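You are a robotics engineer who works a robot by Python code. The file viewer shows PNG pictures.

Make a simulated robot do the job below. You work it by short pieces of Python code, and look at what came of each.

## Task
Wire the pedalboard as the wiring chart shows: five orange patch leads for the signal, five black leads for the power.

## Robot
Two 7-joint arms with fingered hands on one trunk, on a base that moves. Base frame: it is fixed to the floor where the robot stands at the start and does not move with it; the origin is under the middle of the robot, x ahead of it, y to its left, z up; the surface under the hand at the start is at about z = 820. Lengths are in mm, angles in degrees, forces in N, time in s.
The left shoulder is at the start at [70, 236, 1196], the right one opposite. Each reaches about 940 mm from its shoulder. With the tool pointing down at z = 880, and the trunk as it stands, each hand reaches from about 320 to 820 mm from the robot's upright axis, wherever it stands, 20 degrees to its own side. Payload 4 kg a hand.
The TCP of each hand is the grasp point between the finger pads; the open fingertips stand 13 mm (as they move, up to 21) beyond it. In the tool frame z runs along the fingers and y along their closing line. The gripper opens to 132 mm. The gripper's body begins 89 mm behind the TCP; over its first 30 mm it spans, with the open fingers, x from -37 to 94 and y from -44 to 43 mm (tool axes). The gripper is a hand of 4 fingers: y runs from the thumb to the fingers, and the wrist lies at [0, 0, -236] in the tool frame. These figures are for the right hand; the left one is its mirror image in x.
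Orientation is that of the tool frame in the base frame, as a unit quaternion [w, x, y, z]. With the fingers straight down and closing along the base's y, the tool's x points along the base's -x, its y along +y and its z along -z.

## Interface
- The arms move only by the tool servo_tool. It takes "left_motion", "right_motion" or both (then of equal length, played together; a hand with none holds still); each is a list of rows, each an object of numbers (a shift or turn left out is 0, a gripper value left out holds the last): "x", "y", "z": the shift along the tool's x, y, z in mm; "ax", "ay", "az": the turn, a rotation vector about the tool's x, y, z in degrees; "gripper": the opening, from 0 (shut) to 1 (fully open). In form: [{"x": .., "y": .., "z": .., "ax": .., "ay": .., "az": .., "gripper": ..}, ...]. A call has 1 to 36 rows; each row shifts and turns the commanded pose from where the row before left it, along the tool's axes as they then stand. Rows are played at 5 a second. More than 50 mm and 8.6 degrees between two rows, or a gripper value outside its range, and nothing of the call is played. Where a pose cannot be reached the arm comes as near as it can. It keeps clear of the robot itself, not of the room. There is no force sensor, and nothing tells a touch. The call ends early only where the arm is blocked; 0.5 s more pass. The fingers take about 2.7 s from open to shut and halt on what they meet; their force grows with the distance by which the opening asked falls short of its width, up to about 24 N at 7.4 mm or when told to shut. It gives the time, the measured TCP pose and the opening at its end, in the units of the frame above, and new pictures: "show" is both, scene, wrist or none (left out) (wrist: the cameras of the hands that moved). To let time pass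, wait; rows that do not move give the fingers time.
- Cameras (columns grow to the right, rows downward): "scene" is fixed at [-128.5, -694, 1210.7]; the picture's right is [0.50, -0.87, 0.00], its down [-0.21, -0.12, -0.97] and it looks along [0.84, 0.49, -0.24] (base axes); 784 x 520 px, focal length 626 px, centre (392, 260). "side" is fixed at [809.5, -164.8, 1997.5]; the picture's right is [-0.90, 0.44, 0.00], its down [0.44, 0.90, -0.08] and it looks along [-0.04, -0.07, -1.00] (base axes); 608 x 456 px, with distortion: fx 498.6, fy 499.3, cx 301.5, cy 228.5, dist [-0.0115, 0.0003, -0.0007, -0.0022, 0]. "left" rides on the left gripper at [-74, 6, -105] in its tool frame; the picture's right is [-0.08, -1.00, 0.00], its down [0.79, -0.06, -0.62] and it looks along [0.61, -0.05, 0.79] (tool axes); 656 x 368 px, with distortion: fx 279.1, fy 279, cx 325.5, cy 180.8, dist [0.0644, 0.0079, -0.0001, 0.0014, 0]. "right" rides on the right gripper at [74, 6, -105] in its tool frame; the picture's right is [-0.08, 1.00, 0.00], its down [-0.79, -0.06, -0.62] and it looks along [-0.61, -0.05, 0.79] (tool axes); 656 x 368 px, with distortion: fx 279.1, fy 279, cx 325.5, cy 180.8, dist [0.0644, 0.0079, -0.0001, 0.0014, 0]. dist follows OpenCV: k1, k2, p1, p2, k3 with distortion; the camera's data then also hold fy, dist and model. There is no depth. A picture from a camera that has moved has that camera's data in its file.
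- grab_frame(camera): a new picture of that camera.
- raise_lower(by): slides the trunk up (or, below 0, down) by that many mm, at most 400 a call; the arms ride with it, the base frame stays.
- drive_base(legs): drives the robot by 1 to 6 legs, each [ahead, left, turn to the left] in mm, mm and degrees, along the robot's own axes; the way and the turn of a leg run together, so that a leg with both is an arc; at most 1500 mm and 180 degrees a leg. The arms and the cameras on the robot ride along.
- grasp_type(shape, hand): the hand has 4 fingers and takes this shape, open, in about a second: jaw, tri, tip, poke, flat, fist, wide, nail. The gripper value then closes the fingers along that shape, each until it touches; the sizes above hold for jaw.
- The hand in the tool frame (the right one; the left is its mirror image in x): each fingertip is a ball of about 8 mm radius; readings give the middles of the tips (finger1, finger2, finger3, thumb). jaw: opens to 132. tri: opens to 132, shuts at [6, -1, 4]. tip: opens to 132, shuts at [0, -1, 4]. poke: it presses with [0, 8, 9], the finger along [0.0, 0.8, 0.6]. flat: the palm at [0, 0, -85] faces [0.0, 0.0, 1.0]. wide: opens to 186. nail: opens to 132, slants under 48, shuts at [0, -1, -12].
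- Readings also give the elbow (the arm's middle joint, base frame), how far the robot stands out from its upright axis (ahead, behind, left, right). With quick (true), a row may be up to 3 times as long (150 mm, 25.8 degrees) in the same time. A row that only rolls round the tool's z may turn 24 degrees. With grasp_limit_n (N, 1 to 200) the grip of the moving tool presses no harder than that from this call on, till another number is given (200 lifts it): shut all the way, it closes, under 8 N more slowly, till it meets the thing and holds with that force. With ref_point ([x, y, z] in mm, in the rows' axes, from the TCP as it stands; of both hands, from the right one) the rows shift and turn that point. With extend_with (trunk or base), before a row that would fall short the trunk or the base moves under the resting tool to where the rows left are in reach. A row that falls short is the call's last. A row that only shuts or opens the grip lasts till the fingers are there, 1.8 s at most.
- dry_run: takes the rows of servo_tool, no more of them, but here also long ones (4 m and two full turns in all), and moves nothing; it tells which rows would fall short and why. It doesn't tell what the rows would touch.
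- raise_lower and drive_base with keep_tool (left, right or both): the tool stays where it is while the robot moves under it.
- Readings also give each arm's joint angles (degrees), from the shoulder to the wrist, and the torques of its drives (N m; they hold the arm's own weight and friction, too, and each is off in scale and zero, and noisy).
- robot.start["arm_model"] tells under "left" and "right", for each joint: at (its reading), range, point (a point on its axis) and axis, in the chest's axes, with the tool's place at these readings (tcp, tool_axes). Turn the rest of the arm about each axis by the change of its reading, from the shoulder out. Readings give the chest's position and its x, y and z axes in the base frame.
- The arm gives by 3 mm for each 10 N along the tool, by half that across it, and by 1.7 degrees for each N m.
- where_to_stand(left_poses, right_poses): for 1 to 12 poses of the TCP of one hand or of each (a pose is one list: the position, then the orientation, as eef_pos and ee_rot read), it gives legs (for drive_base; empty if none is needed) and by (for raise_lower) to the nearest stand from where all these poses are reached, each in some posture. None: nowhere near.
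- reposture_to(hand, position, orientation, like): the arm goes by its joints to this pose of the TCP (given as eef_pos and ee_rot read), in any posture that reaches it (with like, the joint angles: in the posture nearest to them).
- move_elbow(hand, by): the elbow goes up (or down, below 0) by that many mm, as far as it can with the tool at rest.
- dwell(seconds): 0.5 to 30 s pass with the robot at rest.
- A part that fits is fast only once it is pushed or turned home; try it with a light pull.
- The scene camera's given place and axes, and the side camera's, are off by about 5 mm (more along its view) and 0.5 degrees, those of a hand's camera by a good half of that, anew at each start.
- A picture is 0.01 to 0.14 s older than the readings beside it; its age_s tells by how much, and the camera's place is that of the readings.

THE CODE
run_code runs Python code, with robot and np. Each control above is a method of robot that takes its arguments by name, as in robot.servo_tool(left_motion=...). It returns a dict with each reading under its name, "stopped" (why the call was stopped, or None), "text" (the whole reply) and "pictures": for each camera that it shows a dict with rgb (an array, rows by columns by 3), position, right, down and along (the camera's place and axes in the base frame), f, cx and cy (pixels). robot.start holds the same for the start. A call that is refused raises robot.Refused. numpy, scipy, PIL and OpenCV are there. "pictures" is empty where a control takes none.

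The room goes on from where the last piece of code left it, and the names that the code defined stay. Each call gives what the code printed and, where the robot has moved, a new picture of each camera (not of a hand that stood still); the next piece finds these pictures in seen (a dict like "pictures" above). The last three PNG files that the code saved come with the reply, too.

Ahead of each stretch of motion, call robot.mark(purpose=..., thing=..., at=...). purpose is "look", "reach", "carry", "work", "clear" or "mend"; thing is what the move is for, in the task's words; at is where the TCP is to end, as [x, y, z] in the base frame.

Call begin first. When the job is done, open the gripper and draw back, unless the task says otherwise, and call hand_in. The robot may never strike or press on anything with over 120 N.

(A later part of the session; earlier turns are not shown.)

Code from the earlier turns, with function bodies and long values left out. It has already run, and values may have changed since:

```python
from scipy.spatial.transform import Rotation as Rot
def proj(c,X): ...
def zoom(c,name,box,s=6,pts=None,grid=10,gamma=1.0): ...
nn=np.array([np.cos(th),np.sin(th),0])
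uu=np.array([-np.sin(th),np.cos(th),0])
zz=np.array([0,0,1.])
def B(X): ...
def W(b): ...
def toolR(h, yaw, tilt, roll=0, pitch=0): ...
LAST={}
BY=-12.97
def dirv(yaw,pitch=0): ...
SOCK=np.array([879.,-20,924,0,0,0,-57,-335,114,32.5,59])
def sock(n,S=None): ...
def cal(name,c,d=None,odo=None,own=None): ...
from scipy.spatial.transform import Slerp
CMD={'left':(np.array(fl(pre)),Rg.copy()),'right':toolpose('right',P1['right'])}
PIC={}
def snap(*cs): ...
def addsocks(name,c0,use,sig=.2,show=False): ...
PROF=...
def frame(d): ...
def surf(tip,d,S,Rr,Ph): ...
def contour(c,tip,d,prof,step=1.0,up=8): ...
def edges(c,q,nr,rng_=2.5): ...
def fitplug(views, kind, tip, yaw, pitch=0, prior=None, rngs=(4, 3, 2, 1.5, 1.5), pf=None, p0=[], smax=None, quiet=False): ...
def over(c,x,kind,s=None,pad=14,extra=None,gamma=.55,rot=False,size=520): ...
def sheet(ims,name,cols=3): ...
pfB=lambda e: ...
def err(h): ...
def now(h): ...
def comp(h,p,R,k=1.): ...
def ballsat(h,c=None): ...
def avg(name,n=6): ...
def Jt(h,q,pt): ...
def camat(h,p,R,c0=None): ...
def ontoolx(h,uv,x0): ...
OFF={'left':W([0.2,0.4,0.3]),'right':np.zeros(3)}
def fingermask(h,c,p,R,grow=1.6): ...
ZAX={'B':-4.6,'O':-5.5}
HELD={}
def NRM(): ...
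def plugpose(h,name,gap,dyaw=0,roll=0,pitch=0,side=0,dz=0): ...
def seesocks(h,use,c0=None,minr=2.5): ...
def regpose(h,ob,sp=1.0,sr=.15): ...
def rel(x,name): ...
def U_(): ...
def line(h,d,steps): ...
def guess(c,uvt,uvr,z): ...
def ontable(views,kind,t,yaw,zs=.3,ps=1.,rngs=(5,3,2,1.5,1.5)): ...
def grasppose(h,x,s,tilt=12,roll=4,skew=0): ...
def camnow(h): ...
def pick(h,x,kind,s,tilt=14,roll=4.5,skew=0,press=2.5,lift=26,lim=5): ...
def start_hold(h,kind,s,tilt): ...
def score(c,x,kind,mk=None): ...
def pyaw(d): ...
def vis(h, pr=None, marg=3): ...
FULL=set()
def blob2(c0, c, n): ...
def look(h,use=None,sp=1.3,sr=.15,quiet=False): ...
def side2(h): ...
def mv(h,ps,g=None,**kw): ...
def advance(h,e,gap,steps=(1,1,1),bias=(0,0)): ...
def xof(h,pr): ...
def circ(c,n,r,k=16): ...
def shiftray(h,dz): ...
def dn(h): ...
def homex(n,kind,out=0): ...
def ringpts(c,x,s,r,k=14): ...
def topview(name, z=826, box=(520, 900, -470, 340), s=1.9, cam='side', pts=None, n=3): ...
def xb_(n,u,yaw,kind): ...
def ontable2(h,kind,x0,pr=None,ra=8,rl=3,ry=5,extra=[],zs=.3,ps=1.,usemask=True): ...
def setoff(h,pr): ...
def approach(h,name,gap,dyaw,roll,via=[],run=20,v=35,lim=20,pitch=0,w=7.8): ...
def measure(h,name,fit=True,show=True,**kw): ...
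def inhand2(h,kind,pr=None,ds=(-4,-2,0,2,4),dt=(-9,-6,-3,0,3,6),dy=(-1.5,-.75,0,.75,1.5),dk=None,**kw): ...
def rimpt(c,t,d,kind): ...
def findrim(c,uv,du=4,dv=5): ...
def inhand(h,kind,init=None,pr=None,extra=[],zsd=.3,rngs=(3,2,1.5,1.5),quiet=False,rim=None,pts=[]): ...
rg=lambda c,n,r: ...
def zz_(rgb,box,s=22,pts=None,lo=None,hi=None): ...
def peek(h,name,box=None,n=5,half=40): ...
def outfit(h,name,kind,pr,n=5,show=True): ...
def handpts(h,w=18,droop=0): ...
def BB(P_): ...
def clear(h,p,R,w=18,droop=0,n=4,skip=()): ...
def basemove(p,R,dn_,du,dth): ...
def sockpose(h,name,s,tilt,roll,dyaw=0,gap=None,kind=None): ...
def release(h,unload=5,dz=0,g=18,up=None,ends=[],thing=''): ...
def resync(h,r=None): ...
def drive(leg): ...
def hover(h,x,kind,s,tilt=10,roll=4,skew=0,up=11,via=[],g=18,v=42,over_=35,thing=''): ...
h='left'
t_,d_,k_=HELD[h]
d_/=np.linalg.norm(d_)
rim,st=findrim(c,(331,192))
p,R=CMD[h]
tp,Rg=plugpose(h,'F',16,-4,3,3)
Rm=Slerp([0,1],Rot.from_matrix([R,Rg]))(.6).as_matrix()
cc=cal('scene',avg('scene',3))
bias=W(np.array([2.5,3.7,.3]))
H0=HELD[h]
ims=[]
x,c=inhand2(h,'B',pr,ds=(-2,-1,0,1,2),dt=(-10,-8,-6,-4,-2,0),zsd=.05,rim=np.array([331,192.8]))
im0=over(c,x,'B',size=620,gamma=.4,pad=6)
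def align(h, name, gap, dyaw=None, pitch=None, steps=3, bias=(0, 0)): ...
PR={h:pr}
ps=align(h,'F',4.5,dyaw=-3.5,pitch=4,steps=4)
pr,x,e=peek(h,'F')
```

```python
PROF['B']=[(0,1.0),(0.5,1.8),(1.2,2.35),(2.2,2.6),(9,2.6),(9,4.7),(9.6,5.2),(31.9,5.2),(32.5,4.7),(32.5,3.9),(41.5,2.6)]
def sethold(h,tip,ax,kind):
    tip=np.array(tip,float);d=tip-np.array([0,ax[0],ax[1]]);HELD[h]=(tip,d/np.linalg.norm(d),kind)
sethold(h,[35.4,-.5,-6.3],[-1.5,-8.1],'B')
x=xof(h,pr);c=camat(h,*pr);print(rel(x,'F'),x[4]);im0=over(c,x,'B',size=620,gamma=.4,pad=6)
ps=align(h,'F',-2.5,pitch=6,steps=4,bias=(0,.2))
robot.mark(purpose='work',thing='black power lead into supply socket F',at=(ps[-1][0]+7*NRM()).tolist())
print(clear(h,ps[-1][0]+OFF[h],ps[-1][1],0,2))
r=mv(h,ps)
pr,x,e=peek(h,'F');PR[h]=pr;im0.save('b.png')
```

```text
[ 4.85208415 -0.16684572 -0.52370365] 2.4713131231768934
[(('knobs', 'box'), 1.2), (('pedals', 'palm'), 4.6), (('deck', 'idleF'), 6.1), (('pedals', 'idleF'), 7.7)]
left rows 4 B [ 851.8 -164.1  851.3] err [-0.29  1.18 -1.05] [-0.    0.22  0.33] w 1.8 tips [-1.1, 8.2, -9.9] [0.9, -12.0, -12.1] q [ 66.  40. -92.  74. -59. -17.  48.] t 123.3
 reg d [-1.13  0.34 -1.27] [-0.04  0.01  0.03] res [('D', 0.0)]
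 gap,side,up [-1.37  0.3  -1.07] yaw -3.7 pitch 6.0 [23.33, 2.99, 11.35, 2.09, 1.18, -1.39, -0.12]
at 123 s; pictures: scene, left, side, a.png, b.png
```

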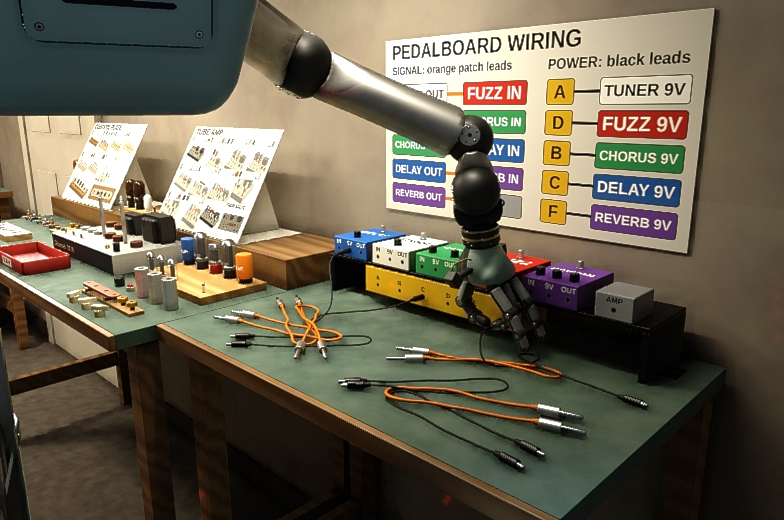

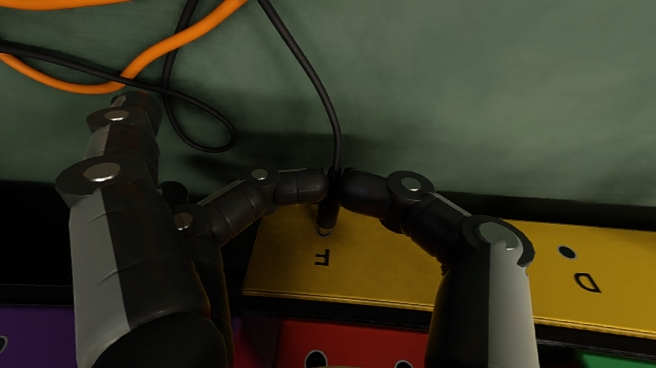

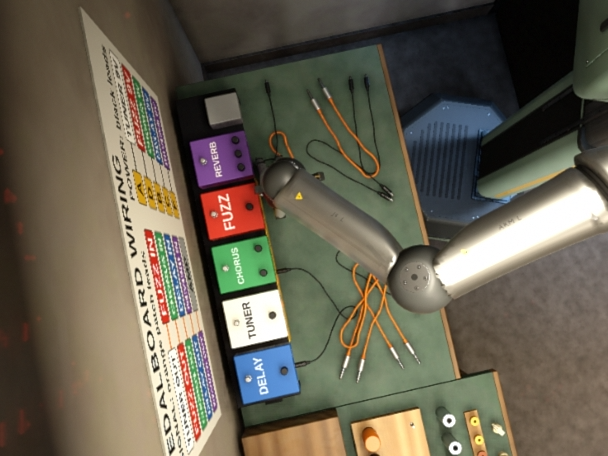

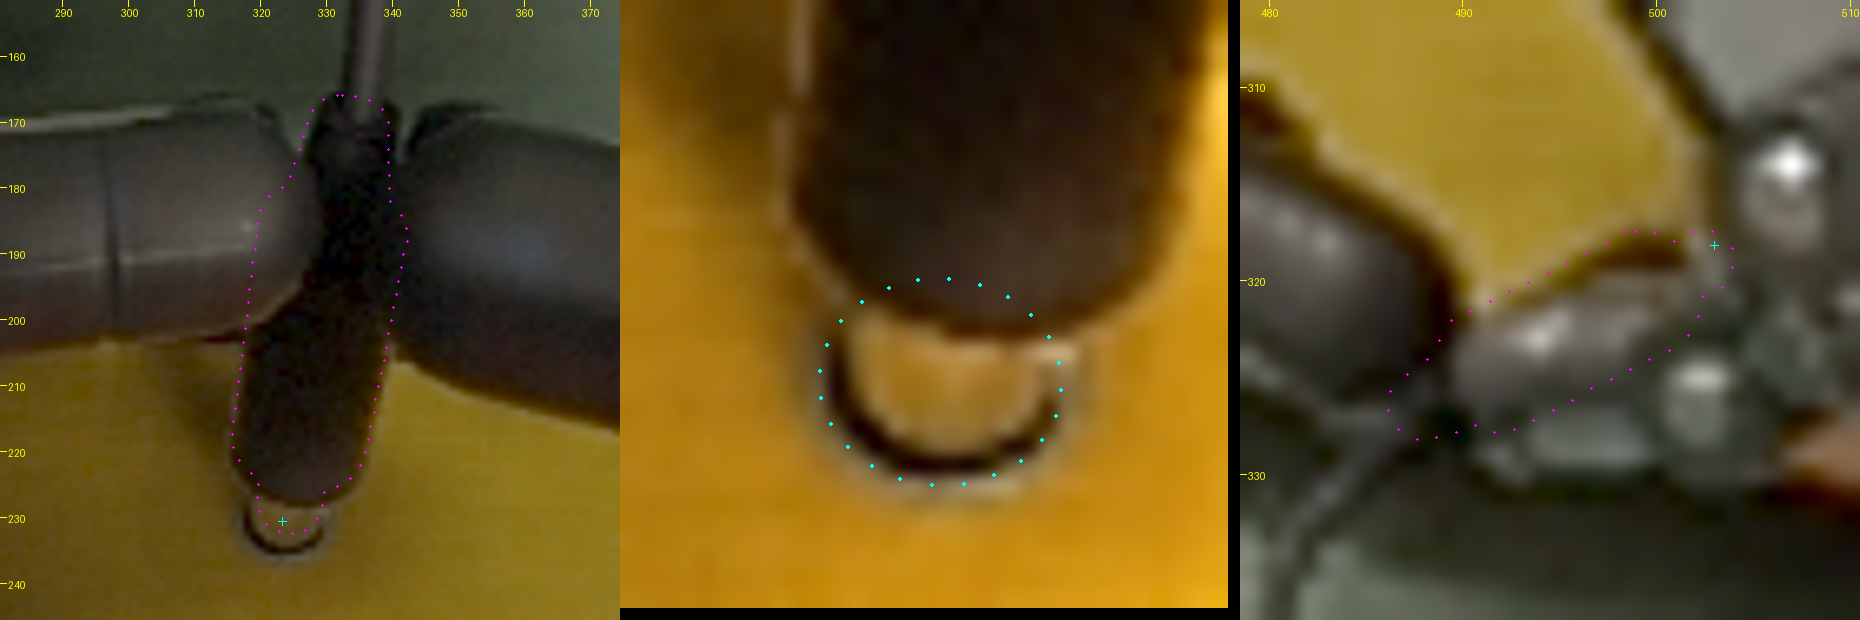

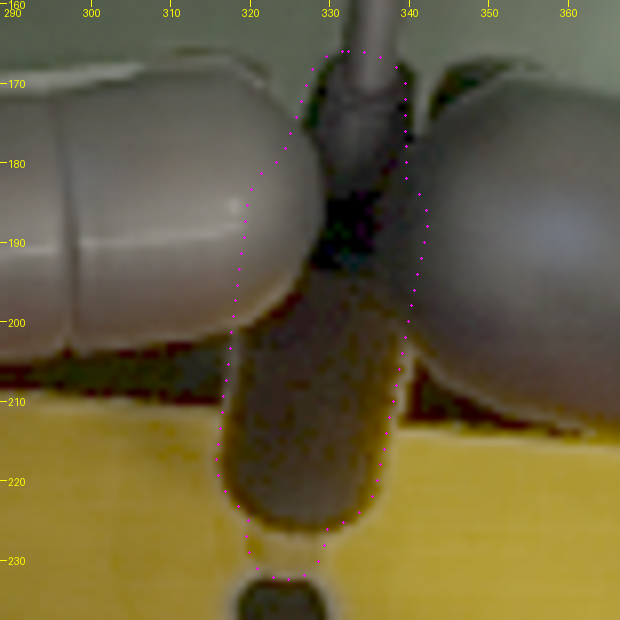

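```python
def pinchrel(h,name,pr=None):
    pr=pr or PR[h];t,d,_=HELD[h];g=pr[0]+pr[1]@(t-d*t[0]/d[0]);return rel(g,name)
def seat(h,name,adv,dtilt=0,side=0,up=1,steps=3,lim=20,dyaw=0):
    p,R=CMD[h];t,d,_=HELD[h];g=t-d*t[0]/d[0];e=pinchrel(h,name);o=[]
    lat=(side-e[1])*U_()+(up-e[2])*zz;Q=(Rot.from_rotvec(np.radians(dyaw)*zz)*Rot.from_rotvec(-np.radians(dtilt)*U_())).as_rotvec()
    for i in range(1,steps+1):
        k=min(1,i/max(1,steps-1));a=(i/steps)**1.5;Ri=Rot.from_rotvec(Q*k).as_matrix()@R
        o.append((p+R@g-Ri@g+lat*k+adv*a*NRM(),Ri))
    r=mv(h,o,grasp_limit_n=lim);pr,ob=look(h);setoff(h,pr);PR[h]=pr
    print(' pinch',e.round(2),'->',pinchrel(h,name).round(2),LAST[h+'_joint torques'],clear(h,*pr,0,2,n=2));return pr
print(pinchrel(h,'F'))
pr=seat(h,'F',8,dtilt=3.5,side=1,up=1,steps=4)
ims=outfit(h,'F','B',pr)
```

```text
[33.82623025  2.55824569 -4.76719716]
left rows 4 B [ 856.3 -166.4  856. ] err [-4.27  0.53 -2.14] [ 0.13  0.55 -0.05] w 0.4 tips [-1.1, 8.2, -9.9] [0.2, -12.3, -12.8] q [ 66.  41. -93.  76. -56. -20.  48.] t 124.4
 reg d [-1.33  0.19 -2.34] [0.17 0.03 0.07] res [('FUZZ_9V', 0.2), ('FUZZ_OUT', 0.1), ('D', 0.1)]
 pinch [33.83  2.56 -4.77] -> [27.16  1.15 -1.33] [25.99, 3.18, 12.72, 0.66, 2.11, -2.19, -0.13] [(('deck', 'idleF'), 2.0), (('pedals', 'palm'), 4.1)]
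at 124 s; pictures: scene, left, side, a.png
```

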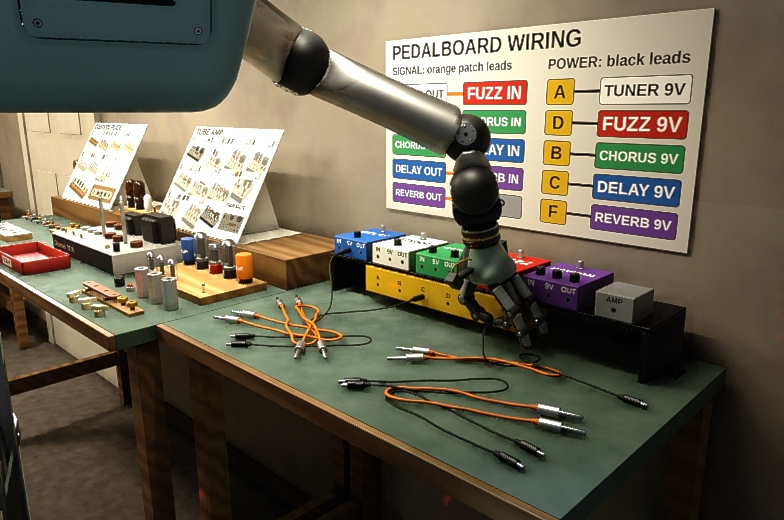

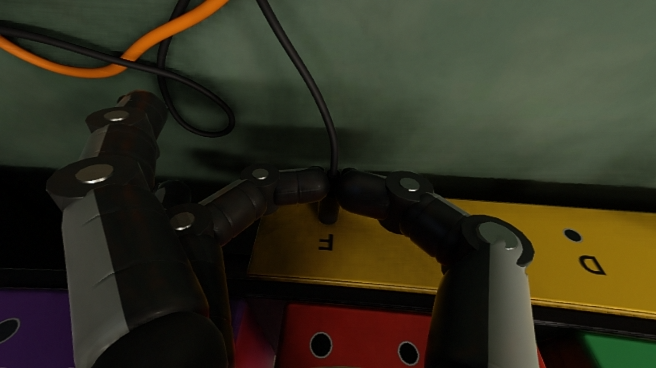

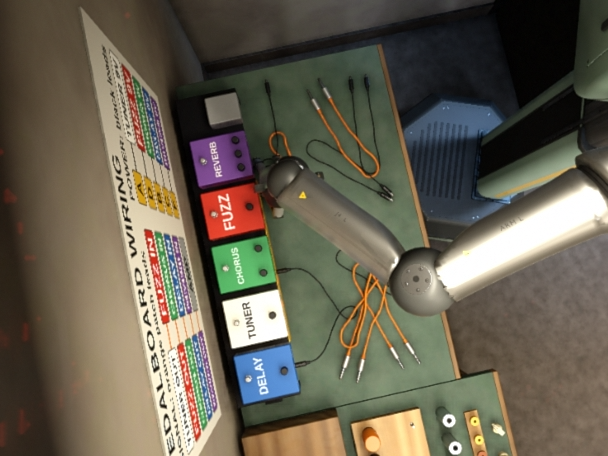

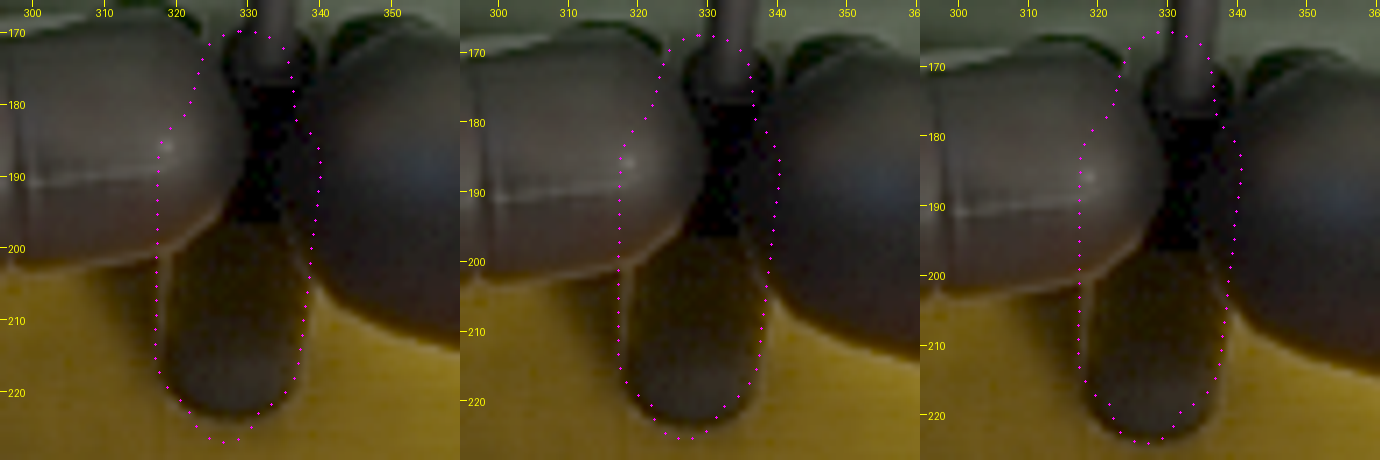

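```python
PROF['Bb']=PROF['B'][5:];PROF['Ob']=[a for a in PROF['O'] if a[0]>29 or (a[0]==29 and a[1]>4)];print(PROF['O'],PROF['Ob'])
def outfit(h,name,kind,pr,n=5,show=True):
    c=camat(h,*pr);c['rgb']=avg(h,n)['rgb']
    ims=[over(c,homex(name,kind,o),kind+'b',size=520,gamma=.5,pad=5) for o in (0,2)]
    cc=cal('scene',avg('scene',3));ims.append(over(cc,homex(name,kind,0),kind+'b',size=520,pad=8))
    if show: sheet(ims,'a.png')
    return ims
pr=seat(h,'F',3.2,side=.6,up=-.4,steps=2)
ims=outfit(h,'F','B',pr)
```

```text
[(0, 1.5), (1.5, 3.17), (29, 3.17), (29, 6.0), (29.6, 6.5), (56.4, 6.5), (57, 6.0), (57, 4.5), (66, 3.2)] [(29, 6.0), (29.6, 6.5), (56.4, 6.5), (57, 6.0), (57, 4.5), (66, 3.2)]
left rows 2 B [ 856.7 -164.8  855.6] err [-7.12  2.67 -3.5 ] [ 0.16  0.56 -0.06] w 0.4 tips [-1.1, 8.2, -9.9] [0.2, -12.3, -12.8] q [ 66.  41. -93.  76. -56. -20.  48.] t 125.1
 reg d [-3.01  0.35 -0.49] [ 0.21 -0.02  0.06] res [('FUZZ_OUT', 0.1), ('D', 0.1)]
 pinch [27.16  1.15 -1.33] -> [26.98  0.91 -0.89] [27.93, 3.5, 13.78, -0.87, 2.99, -2.82, -0.28] [(('deck', 'idleF'), 1.8), (('pedals', 'palm'), 3.9)]
at 125 s; pictures: scene, side, a.png
```

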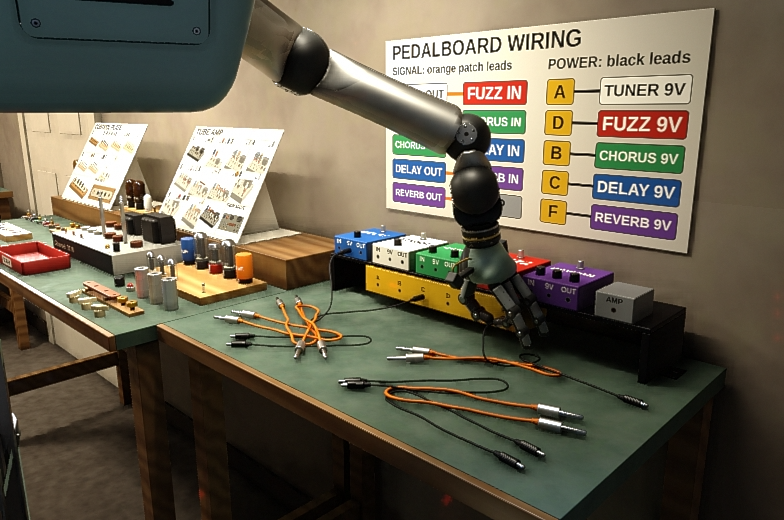

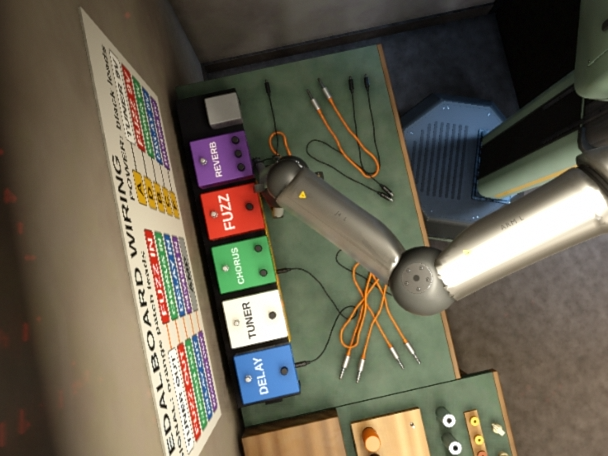

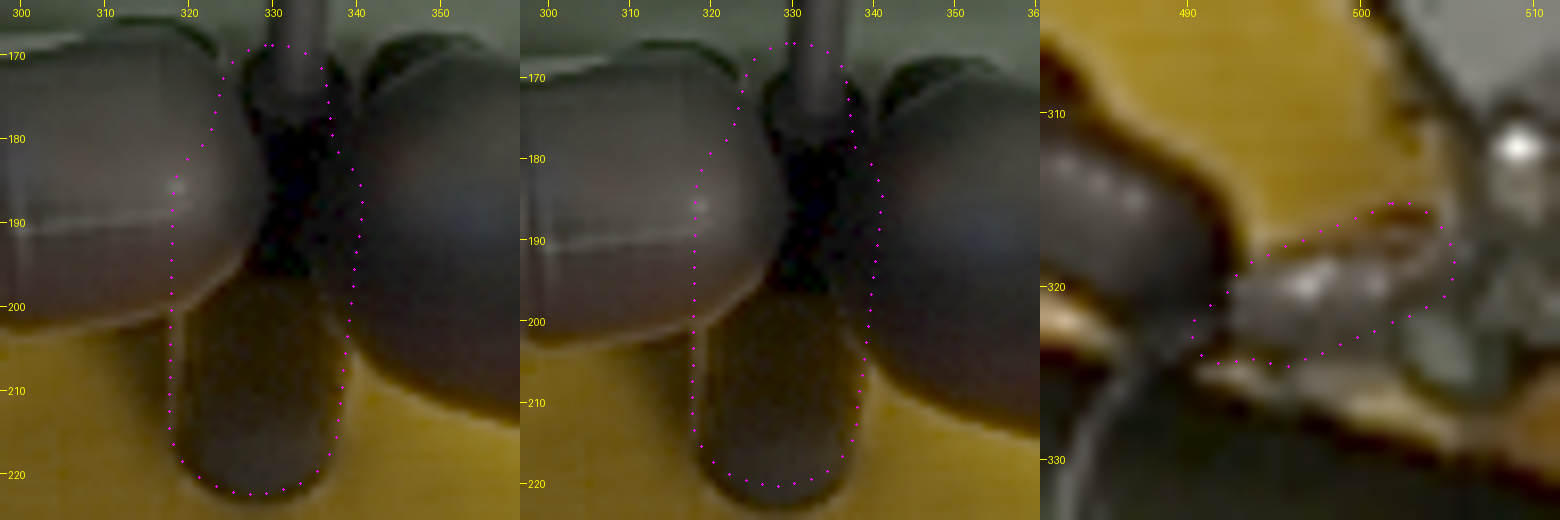

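```python
FULL.add('F')
r=release(h,5.5,-2,ends=[(W(np.array([775.,-275,935])),toolR(h,BY-45,9,4))],thing='black power lead in supply socket F')
OFF[h]=np.zeros(3)
topview('t.png',box=(640,900,-480,-40),s=3)
zoom(avg('scene',4),'a.png',[470,290,690,440],6,gamma=.7)
```

```text
left rows 9 B [ 773.7 -273.1  934.2] err [-1.33  1.9  -0.82] [ 0.13 -0.09  0.24] w 18.6 tips [0.0, 17.1, -10.7] [-0.2, -18.4, -12.2] q [ 75.  36. -94.  90. -67. -14.  28.] t 129.3
at 129 s; pictures: scene, left, side, t.png, a.png
```

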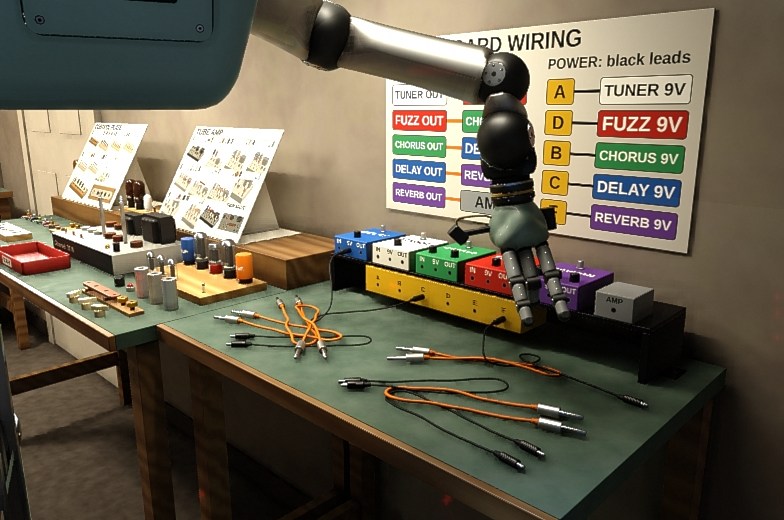

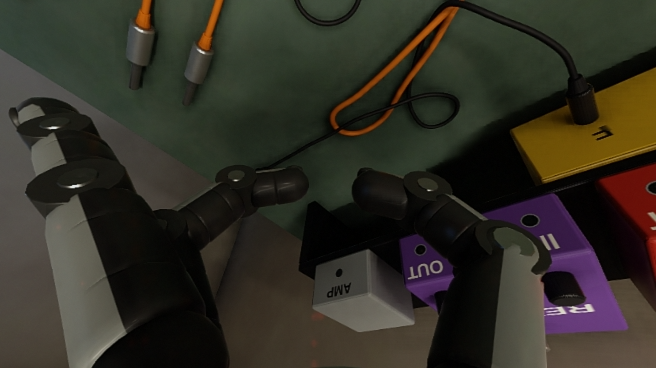

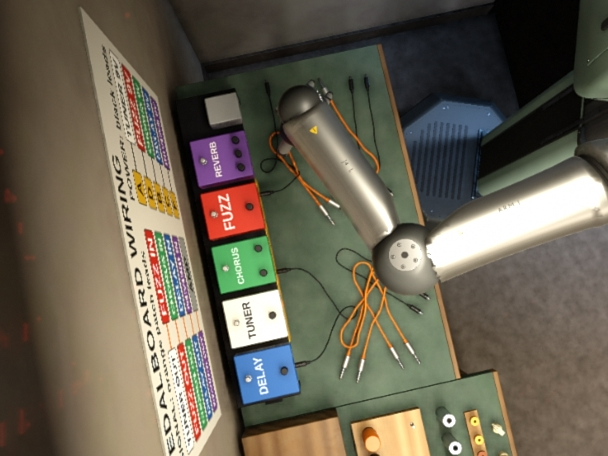

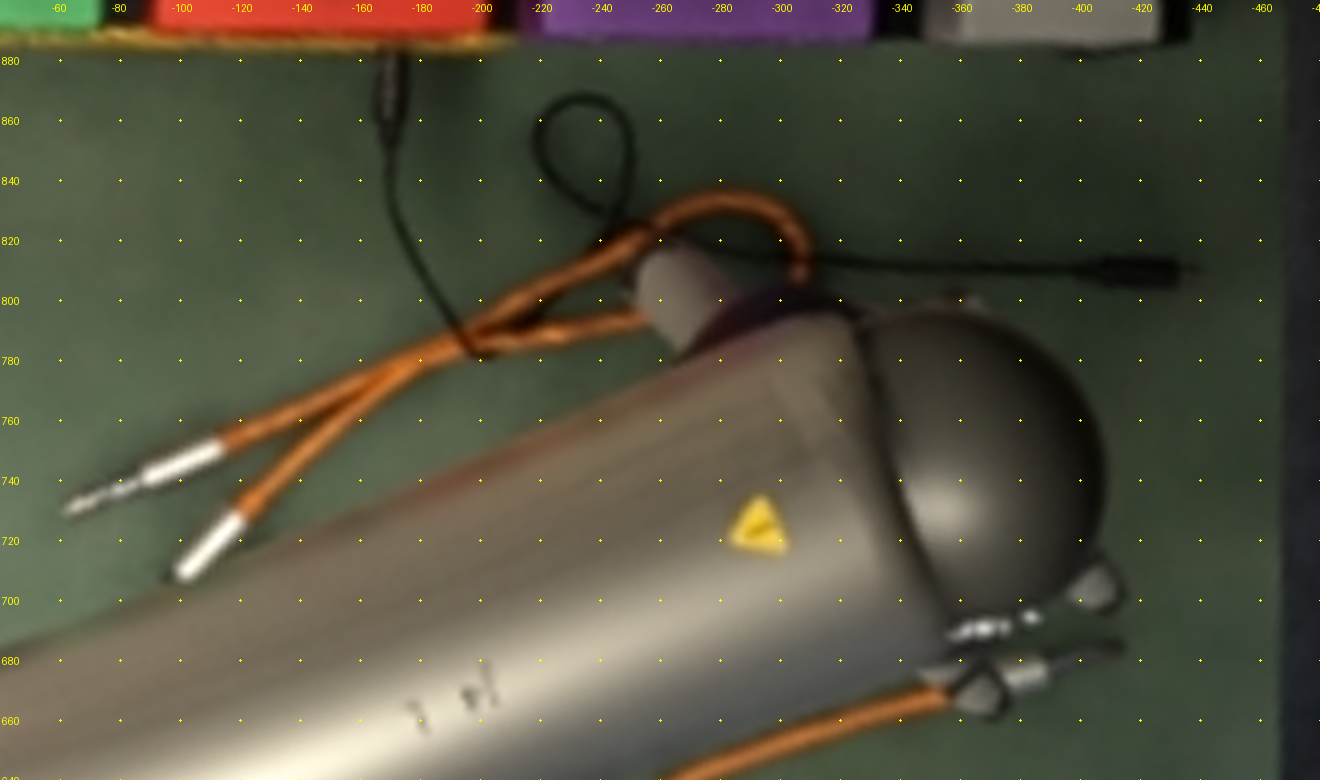

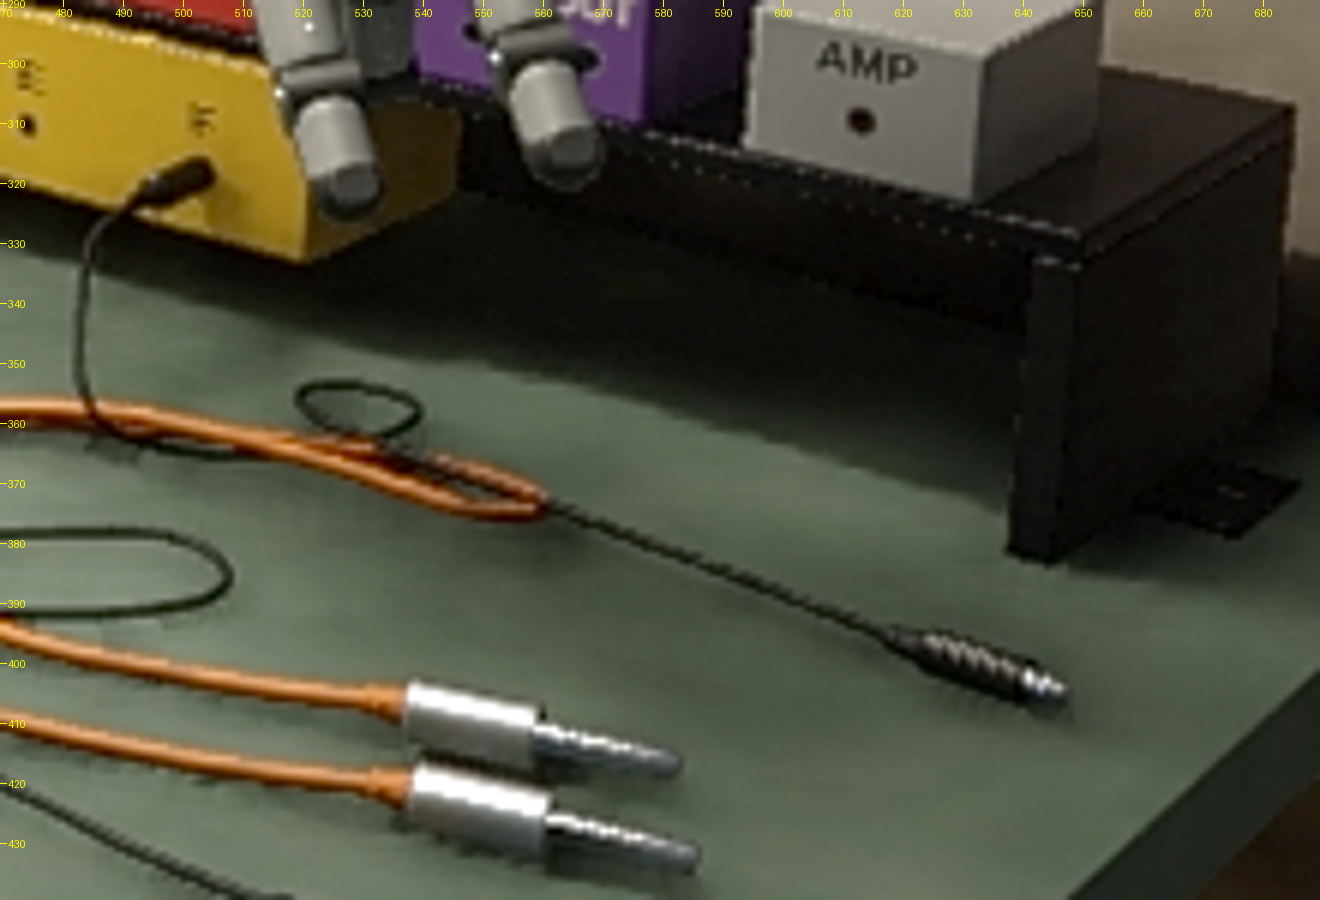

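```python
x=xb_(810,-441,-91,'B')
for sk in(0,8,14): print(sk,clear(h,*grasppose(h,x,36.5,8,4,sk),n=4))
r=hover(h,x,'B',36.5,8,4,12,over_=25,thing='black power lead for REVERB 9V')
def lookplug(h,kind,x,**kw):
    pr,ob=look(h)
    if len(ob)<2: pr=(CMD[h][0]+OFF[h],CMD[h][1])
    else: setoff(h,pr)
    x1,c=ontable2(h,kind,x,pr,**kw);print(B(x1[:3]).round(1),round(x1[3]-BY,1),'shift',B(x1[:3]-x[:3]).round(1))
    cc=cal('scene',avg('scene',2))
    sheet([over(c,x1,kind,size=620,pad=30,gamma=.45),over(cc,x1,kind,size=620,pad=25)],'a.png');return x1
x1=lookplug(h,'B',x)
```

```text
0 [(('legR', 'thumb'), -4.0), (('table', 'idleR'), 5.7), (('deck', 'thumb'), 11.7), (('table', 'idleF'), 12.1)]
8 [(('legR', 'thumb'), -1.7), (('table', 'idleR'), 5.7), (('table', 'idleF'), 12.1), (('deck', 'thumb'), 13.3)]
14 [(('legR', 'thumb'), 3.2), (('table', 'idleR'), 5.7), (('table', 'idleF'), 12.1), (('deck', 'thumb'), 14.7)]
clear [(('legR', 'thumb'), 1.4), (('table', 'idleR'), 5.7), (('table', 'idleF'), 12.1)]
left rows 8 B [ 808.1 -404.4  830.8] err [-1.13  1.46  0.81] [ 0.02 -0.16  0.17] w 18.6 tips [0.0, 17.1, -10.7] [-0.2, -18.4, -12.2] q [  70.   -3. -112.   28.  -56.   14.  -20.] t 132.0
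 no sockets seen
fit tip [ 809.2 -444.1  826.5] yaw -92.1 pitch 0.1 [] sd [0.2 0.5 0.4 0.6 0.8] [(97, 0.37)]
[ 809.2 -444.1  826.5] -92.1 shift [-0.8 -3.1  0.1]
at 132 s; pictures: scene, left, side, a.png
```

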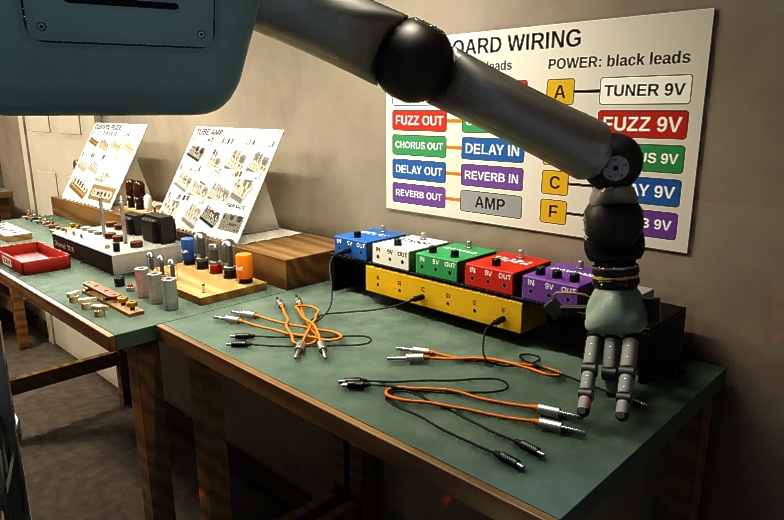

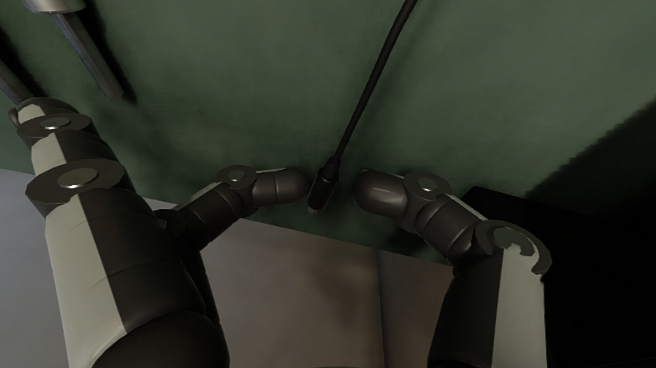

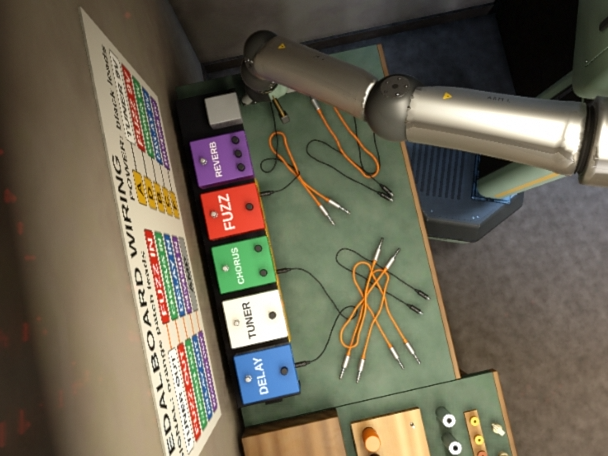

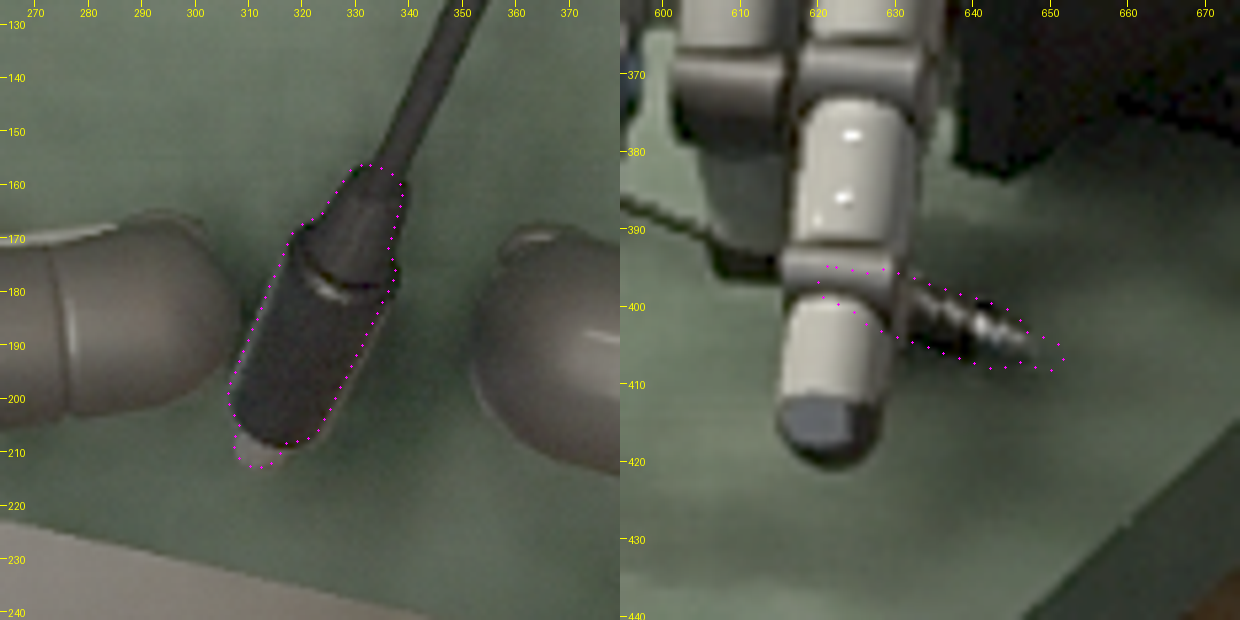

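```python
tp,Rg,A1,A2=pick(h,x1,'B',37,tilt=7,roll=5,skew=13,press=2.0,lim=12)
sheet([zoom(A,None,[270,130,400,250],5,gamma=.45) for A in(A1,A2)],'a.png')
print(LAST['left_fingertips'])
```

```text
left rows 4 B [ 809.1 -408.7  818.3] err [ 0.05 -0.33  1.29] [ 0.18 -0.36  0.14] w 18.7 tips [0.0, 17.1, -10.7] [-0.1, -17.5, -13.1] q [  68.  -12. -131.   14.  -50.   32.  -12.] t 133.1
[21.07, -2.64, 3.42, -1.62, 0.17, -0.35, -0.11]
left rows 1 B [ 808.1 -409.6  816.9] err [-0.88 -1.28 -0.08] [-0.12  0.13  0.19] w 4.8 tips [-0.3, 7.5, -11.5] [-0.2, -12.8, -14.5] q [  68.  -12. -132.   14.  -50.   33.  -12.] t 134.6
[[-22.8, 91.7, -4.1], [-0.3, 7.5, -11.5], [22.6, 91.1, -3.4], [-0.2, -12.8, -14.5]]
at 135 s; pictures: scene, left, side, a.png
```

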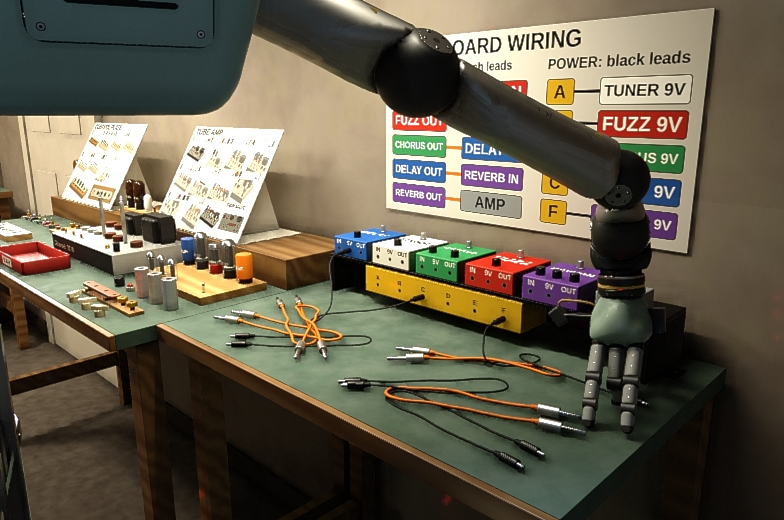

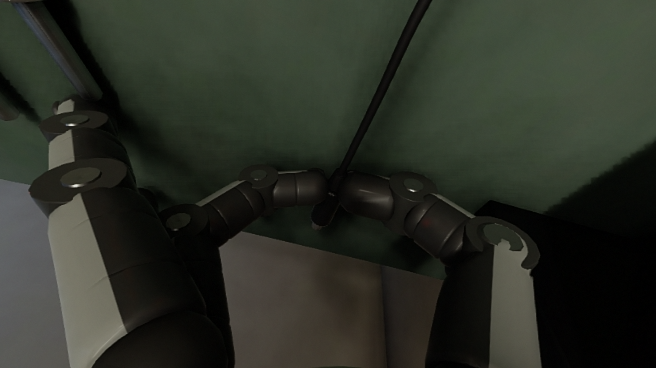

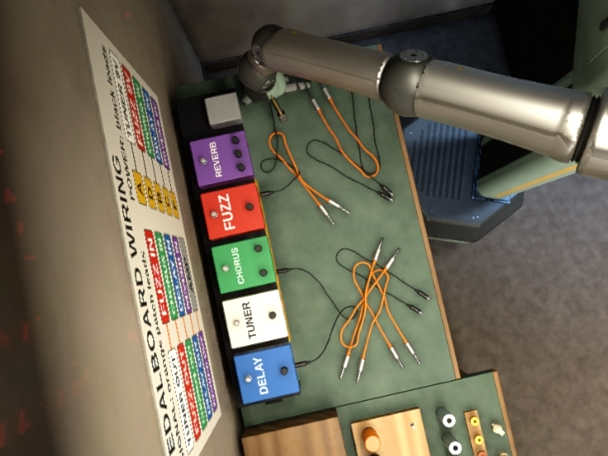

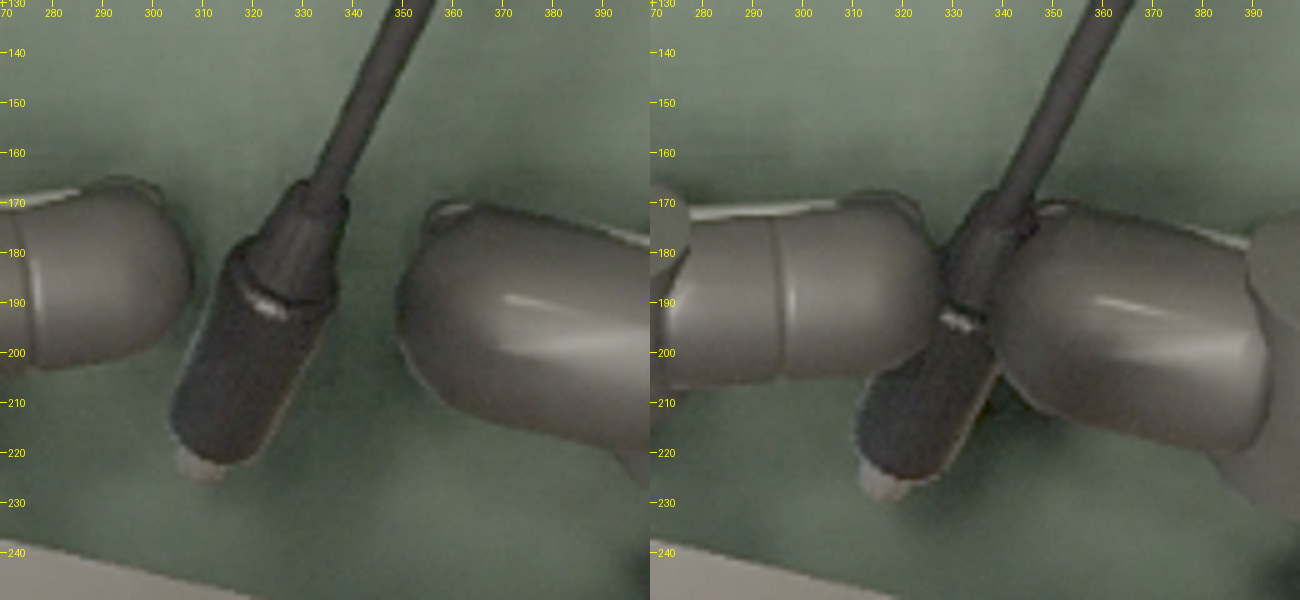

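```python
sethold(h,[35.6,-.5,-5.8],[-1.5,-8.1],'B');OFF[h]=np.zeros(3)
p,R=CMD[h];name='REVERB_9V'
tp,Rg=plugpose(h,name,16,-1,35,2)
print(clear(h,tp+25*NRM(),Rg,0,2))
robot.mark(purpose='carry',thing='black power lead to REVERB 9V',at=tp.tolist())
def mid(R,Rg,k): return Slerp([0,1],Rot.from_matrix([R,Rg]))(k).as_matrix()
r=approach(h,name,16,-1,35,pitch=2,lim=12,via=[(p+22*zz-5*nn+4*uu,R),(W(np.array([795.,-330,885])),mid(R,Rg,.5))],run=18)
def arrive(h,name,rimuv=None,**kw):
    PIC[h]=avg(h,3);pr,ob=look(h);setoff(h,pr);PR[h]=pr;kind=HELD[h][2];c=camat(h,*pr);x=xof(h,pr)
    uv=proj(c,rimpt(c,x[:3],dirv(x[3],x[4]),kind))[0];rim,st=findrim(c,uv);print(' rim',uv.round(1),rim.round(1),round(st))
    cc=cal('scene',avg('scene',3))
    sheet([zoom(c,None,[290,155,365,245],7,gamma=.4),over(c,x,kind,size=620,extra=proj(c,sock(name)),gamma=.45),over(cc,x,kind,size=620,pad=10,extra=proj(cc,sock(name)))],'a.png')
    print(' gap,side,up',rel(x,name).round(2),'yaw %.1f pitch %.1f'%(x[3]-BY-SOCK[3],x[4]));return pr,x
pr,x=arrive(h,name)
```

```text
[(('amp', 'idleF'), 3.9), (('knobs', 'palm'), 5.5), (('knobs', 'idleF'), 8.4), (('pedals', 'idleF'), 12.8)]
left rows 14 B [ 829.9 -249.4  910.9] err [-0.58  1.35 -3.92] [-0.06 -0.05 -0.03] w 4.0 tips [0.4, 8.7, -10.4] [-0.1, -13.5, -12.0] q [ 55.  50. -76.  83. -44.   1.  44.] t 138.5
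 reg d [-0.91  2.51 -3.12] [ 0.04  0.03 -0.  ] res [('REVERB_IN', 0.0), ('REVERB_9V', 0.1), ('REVERB_OUT', 0.2), ('AMP', 0.1)]
 rim [329.7 193.9] [330.  191.3] 6
 gap,side,up [16.94  2.49 -3.13] yaw -1.0 pitch 2.0
at 139 s; pictures: scene, left, side, a.png
```

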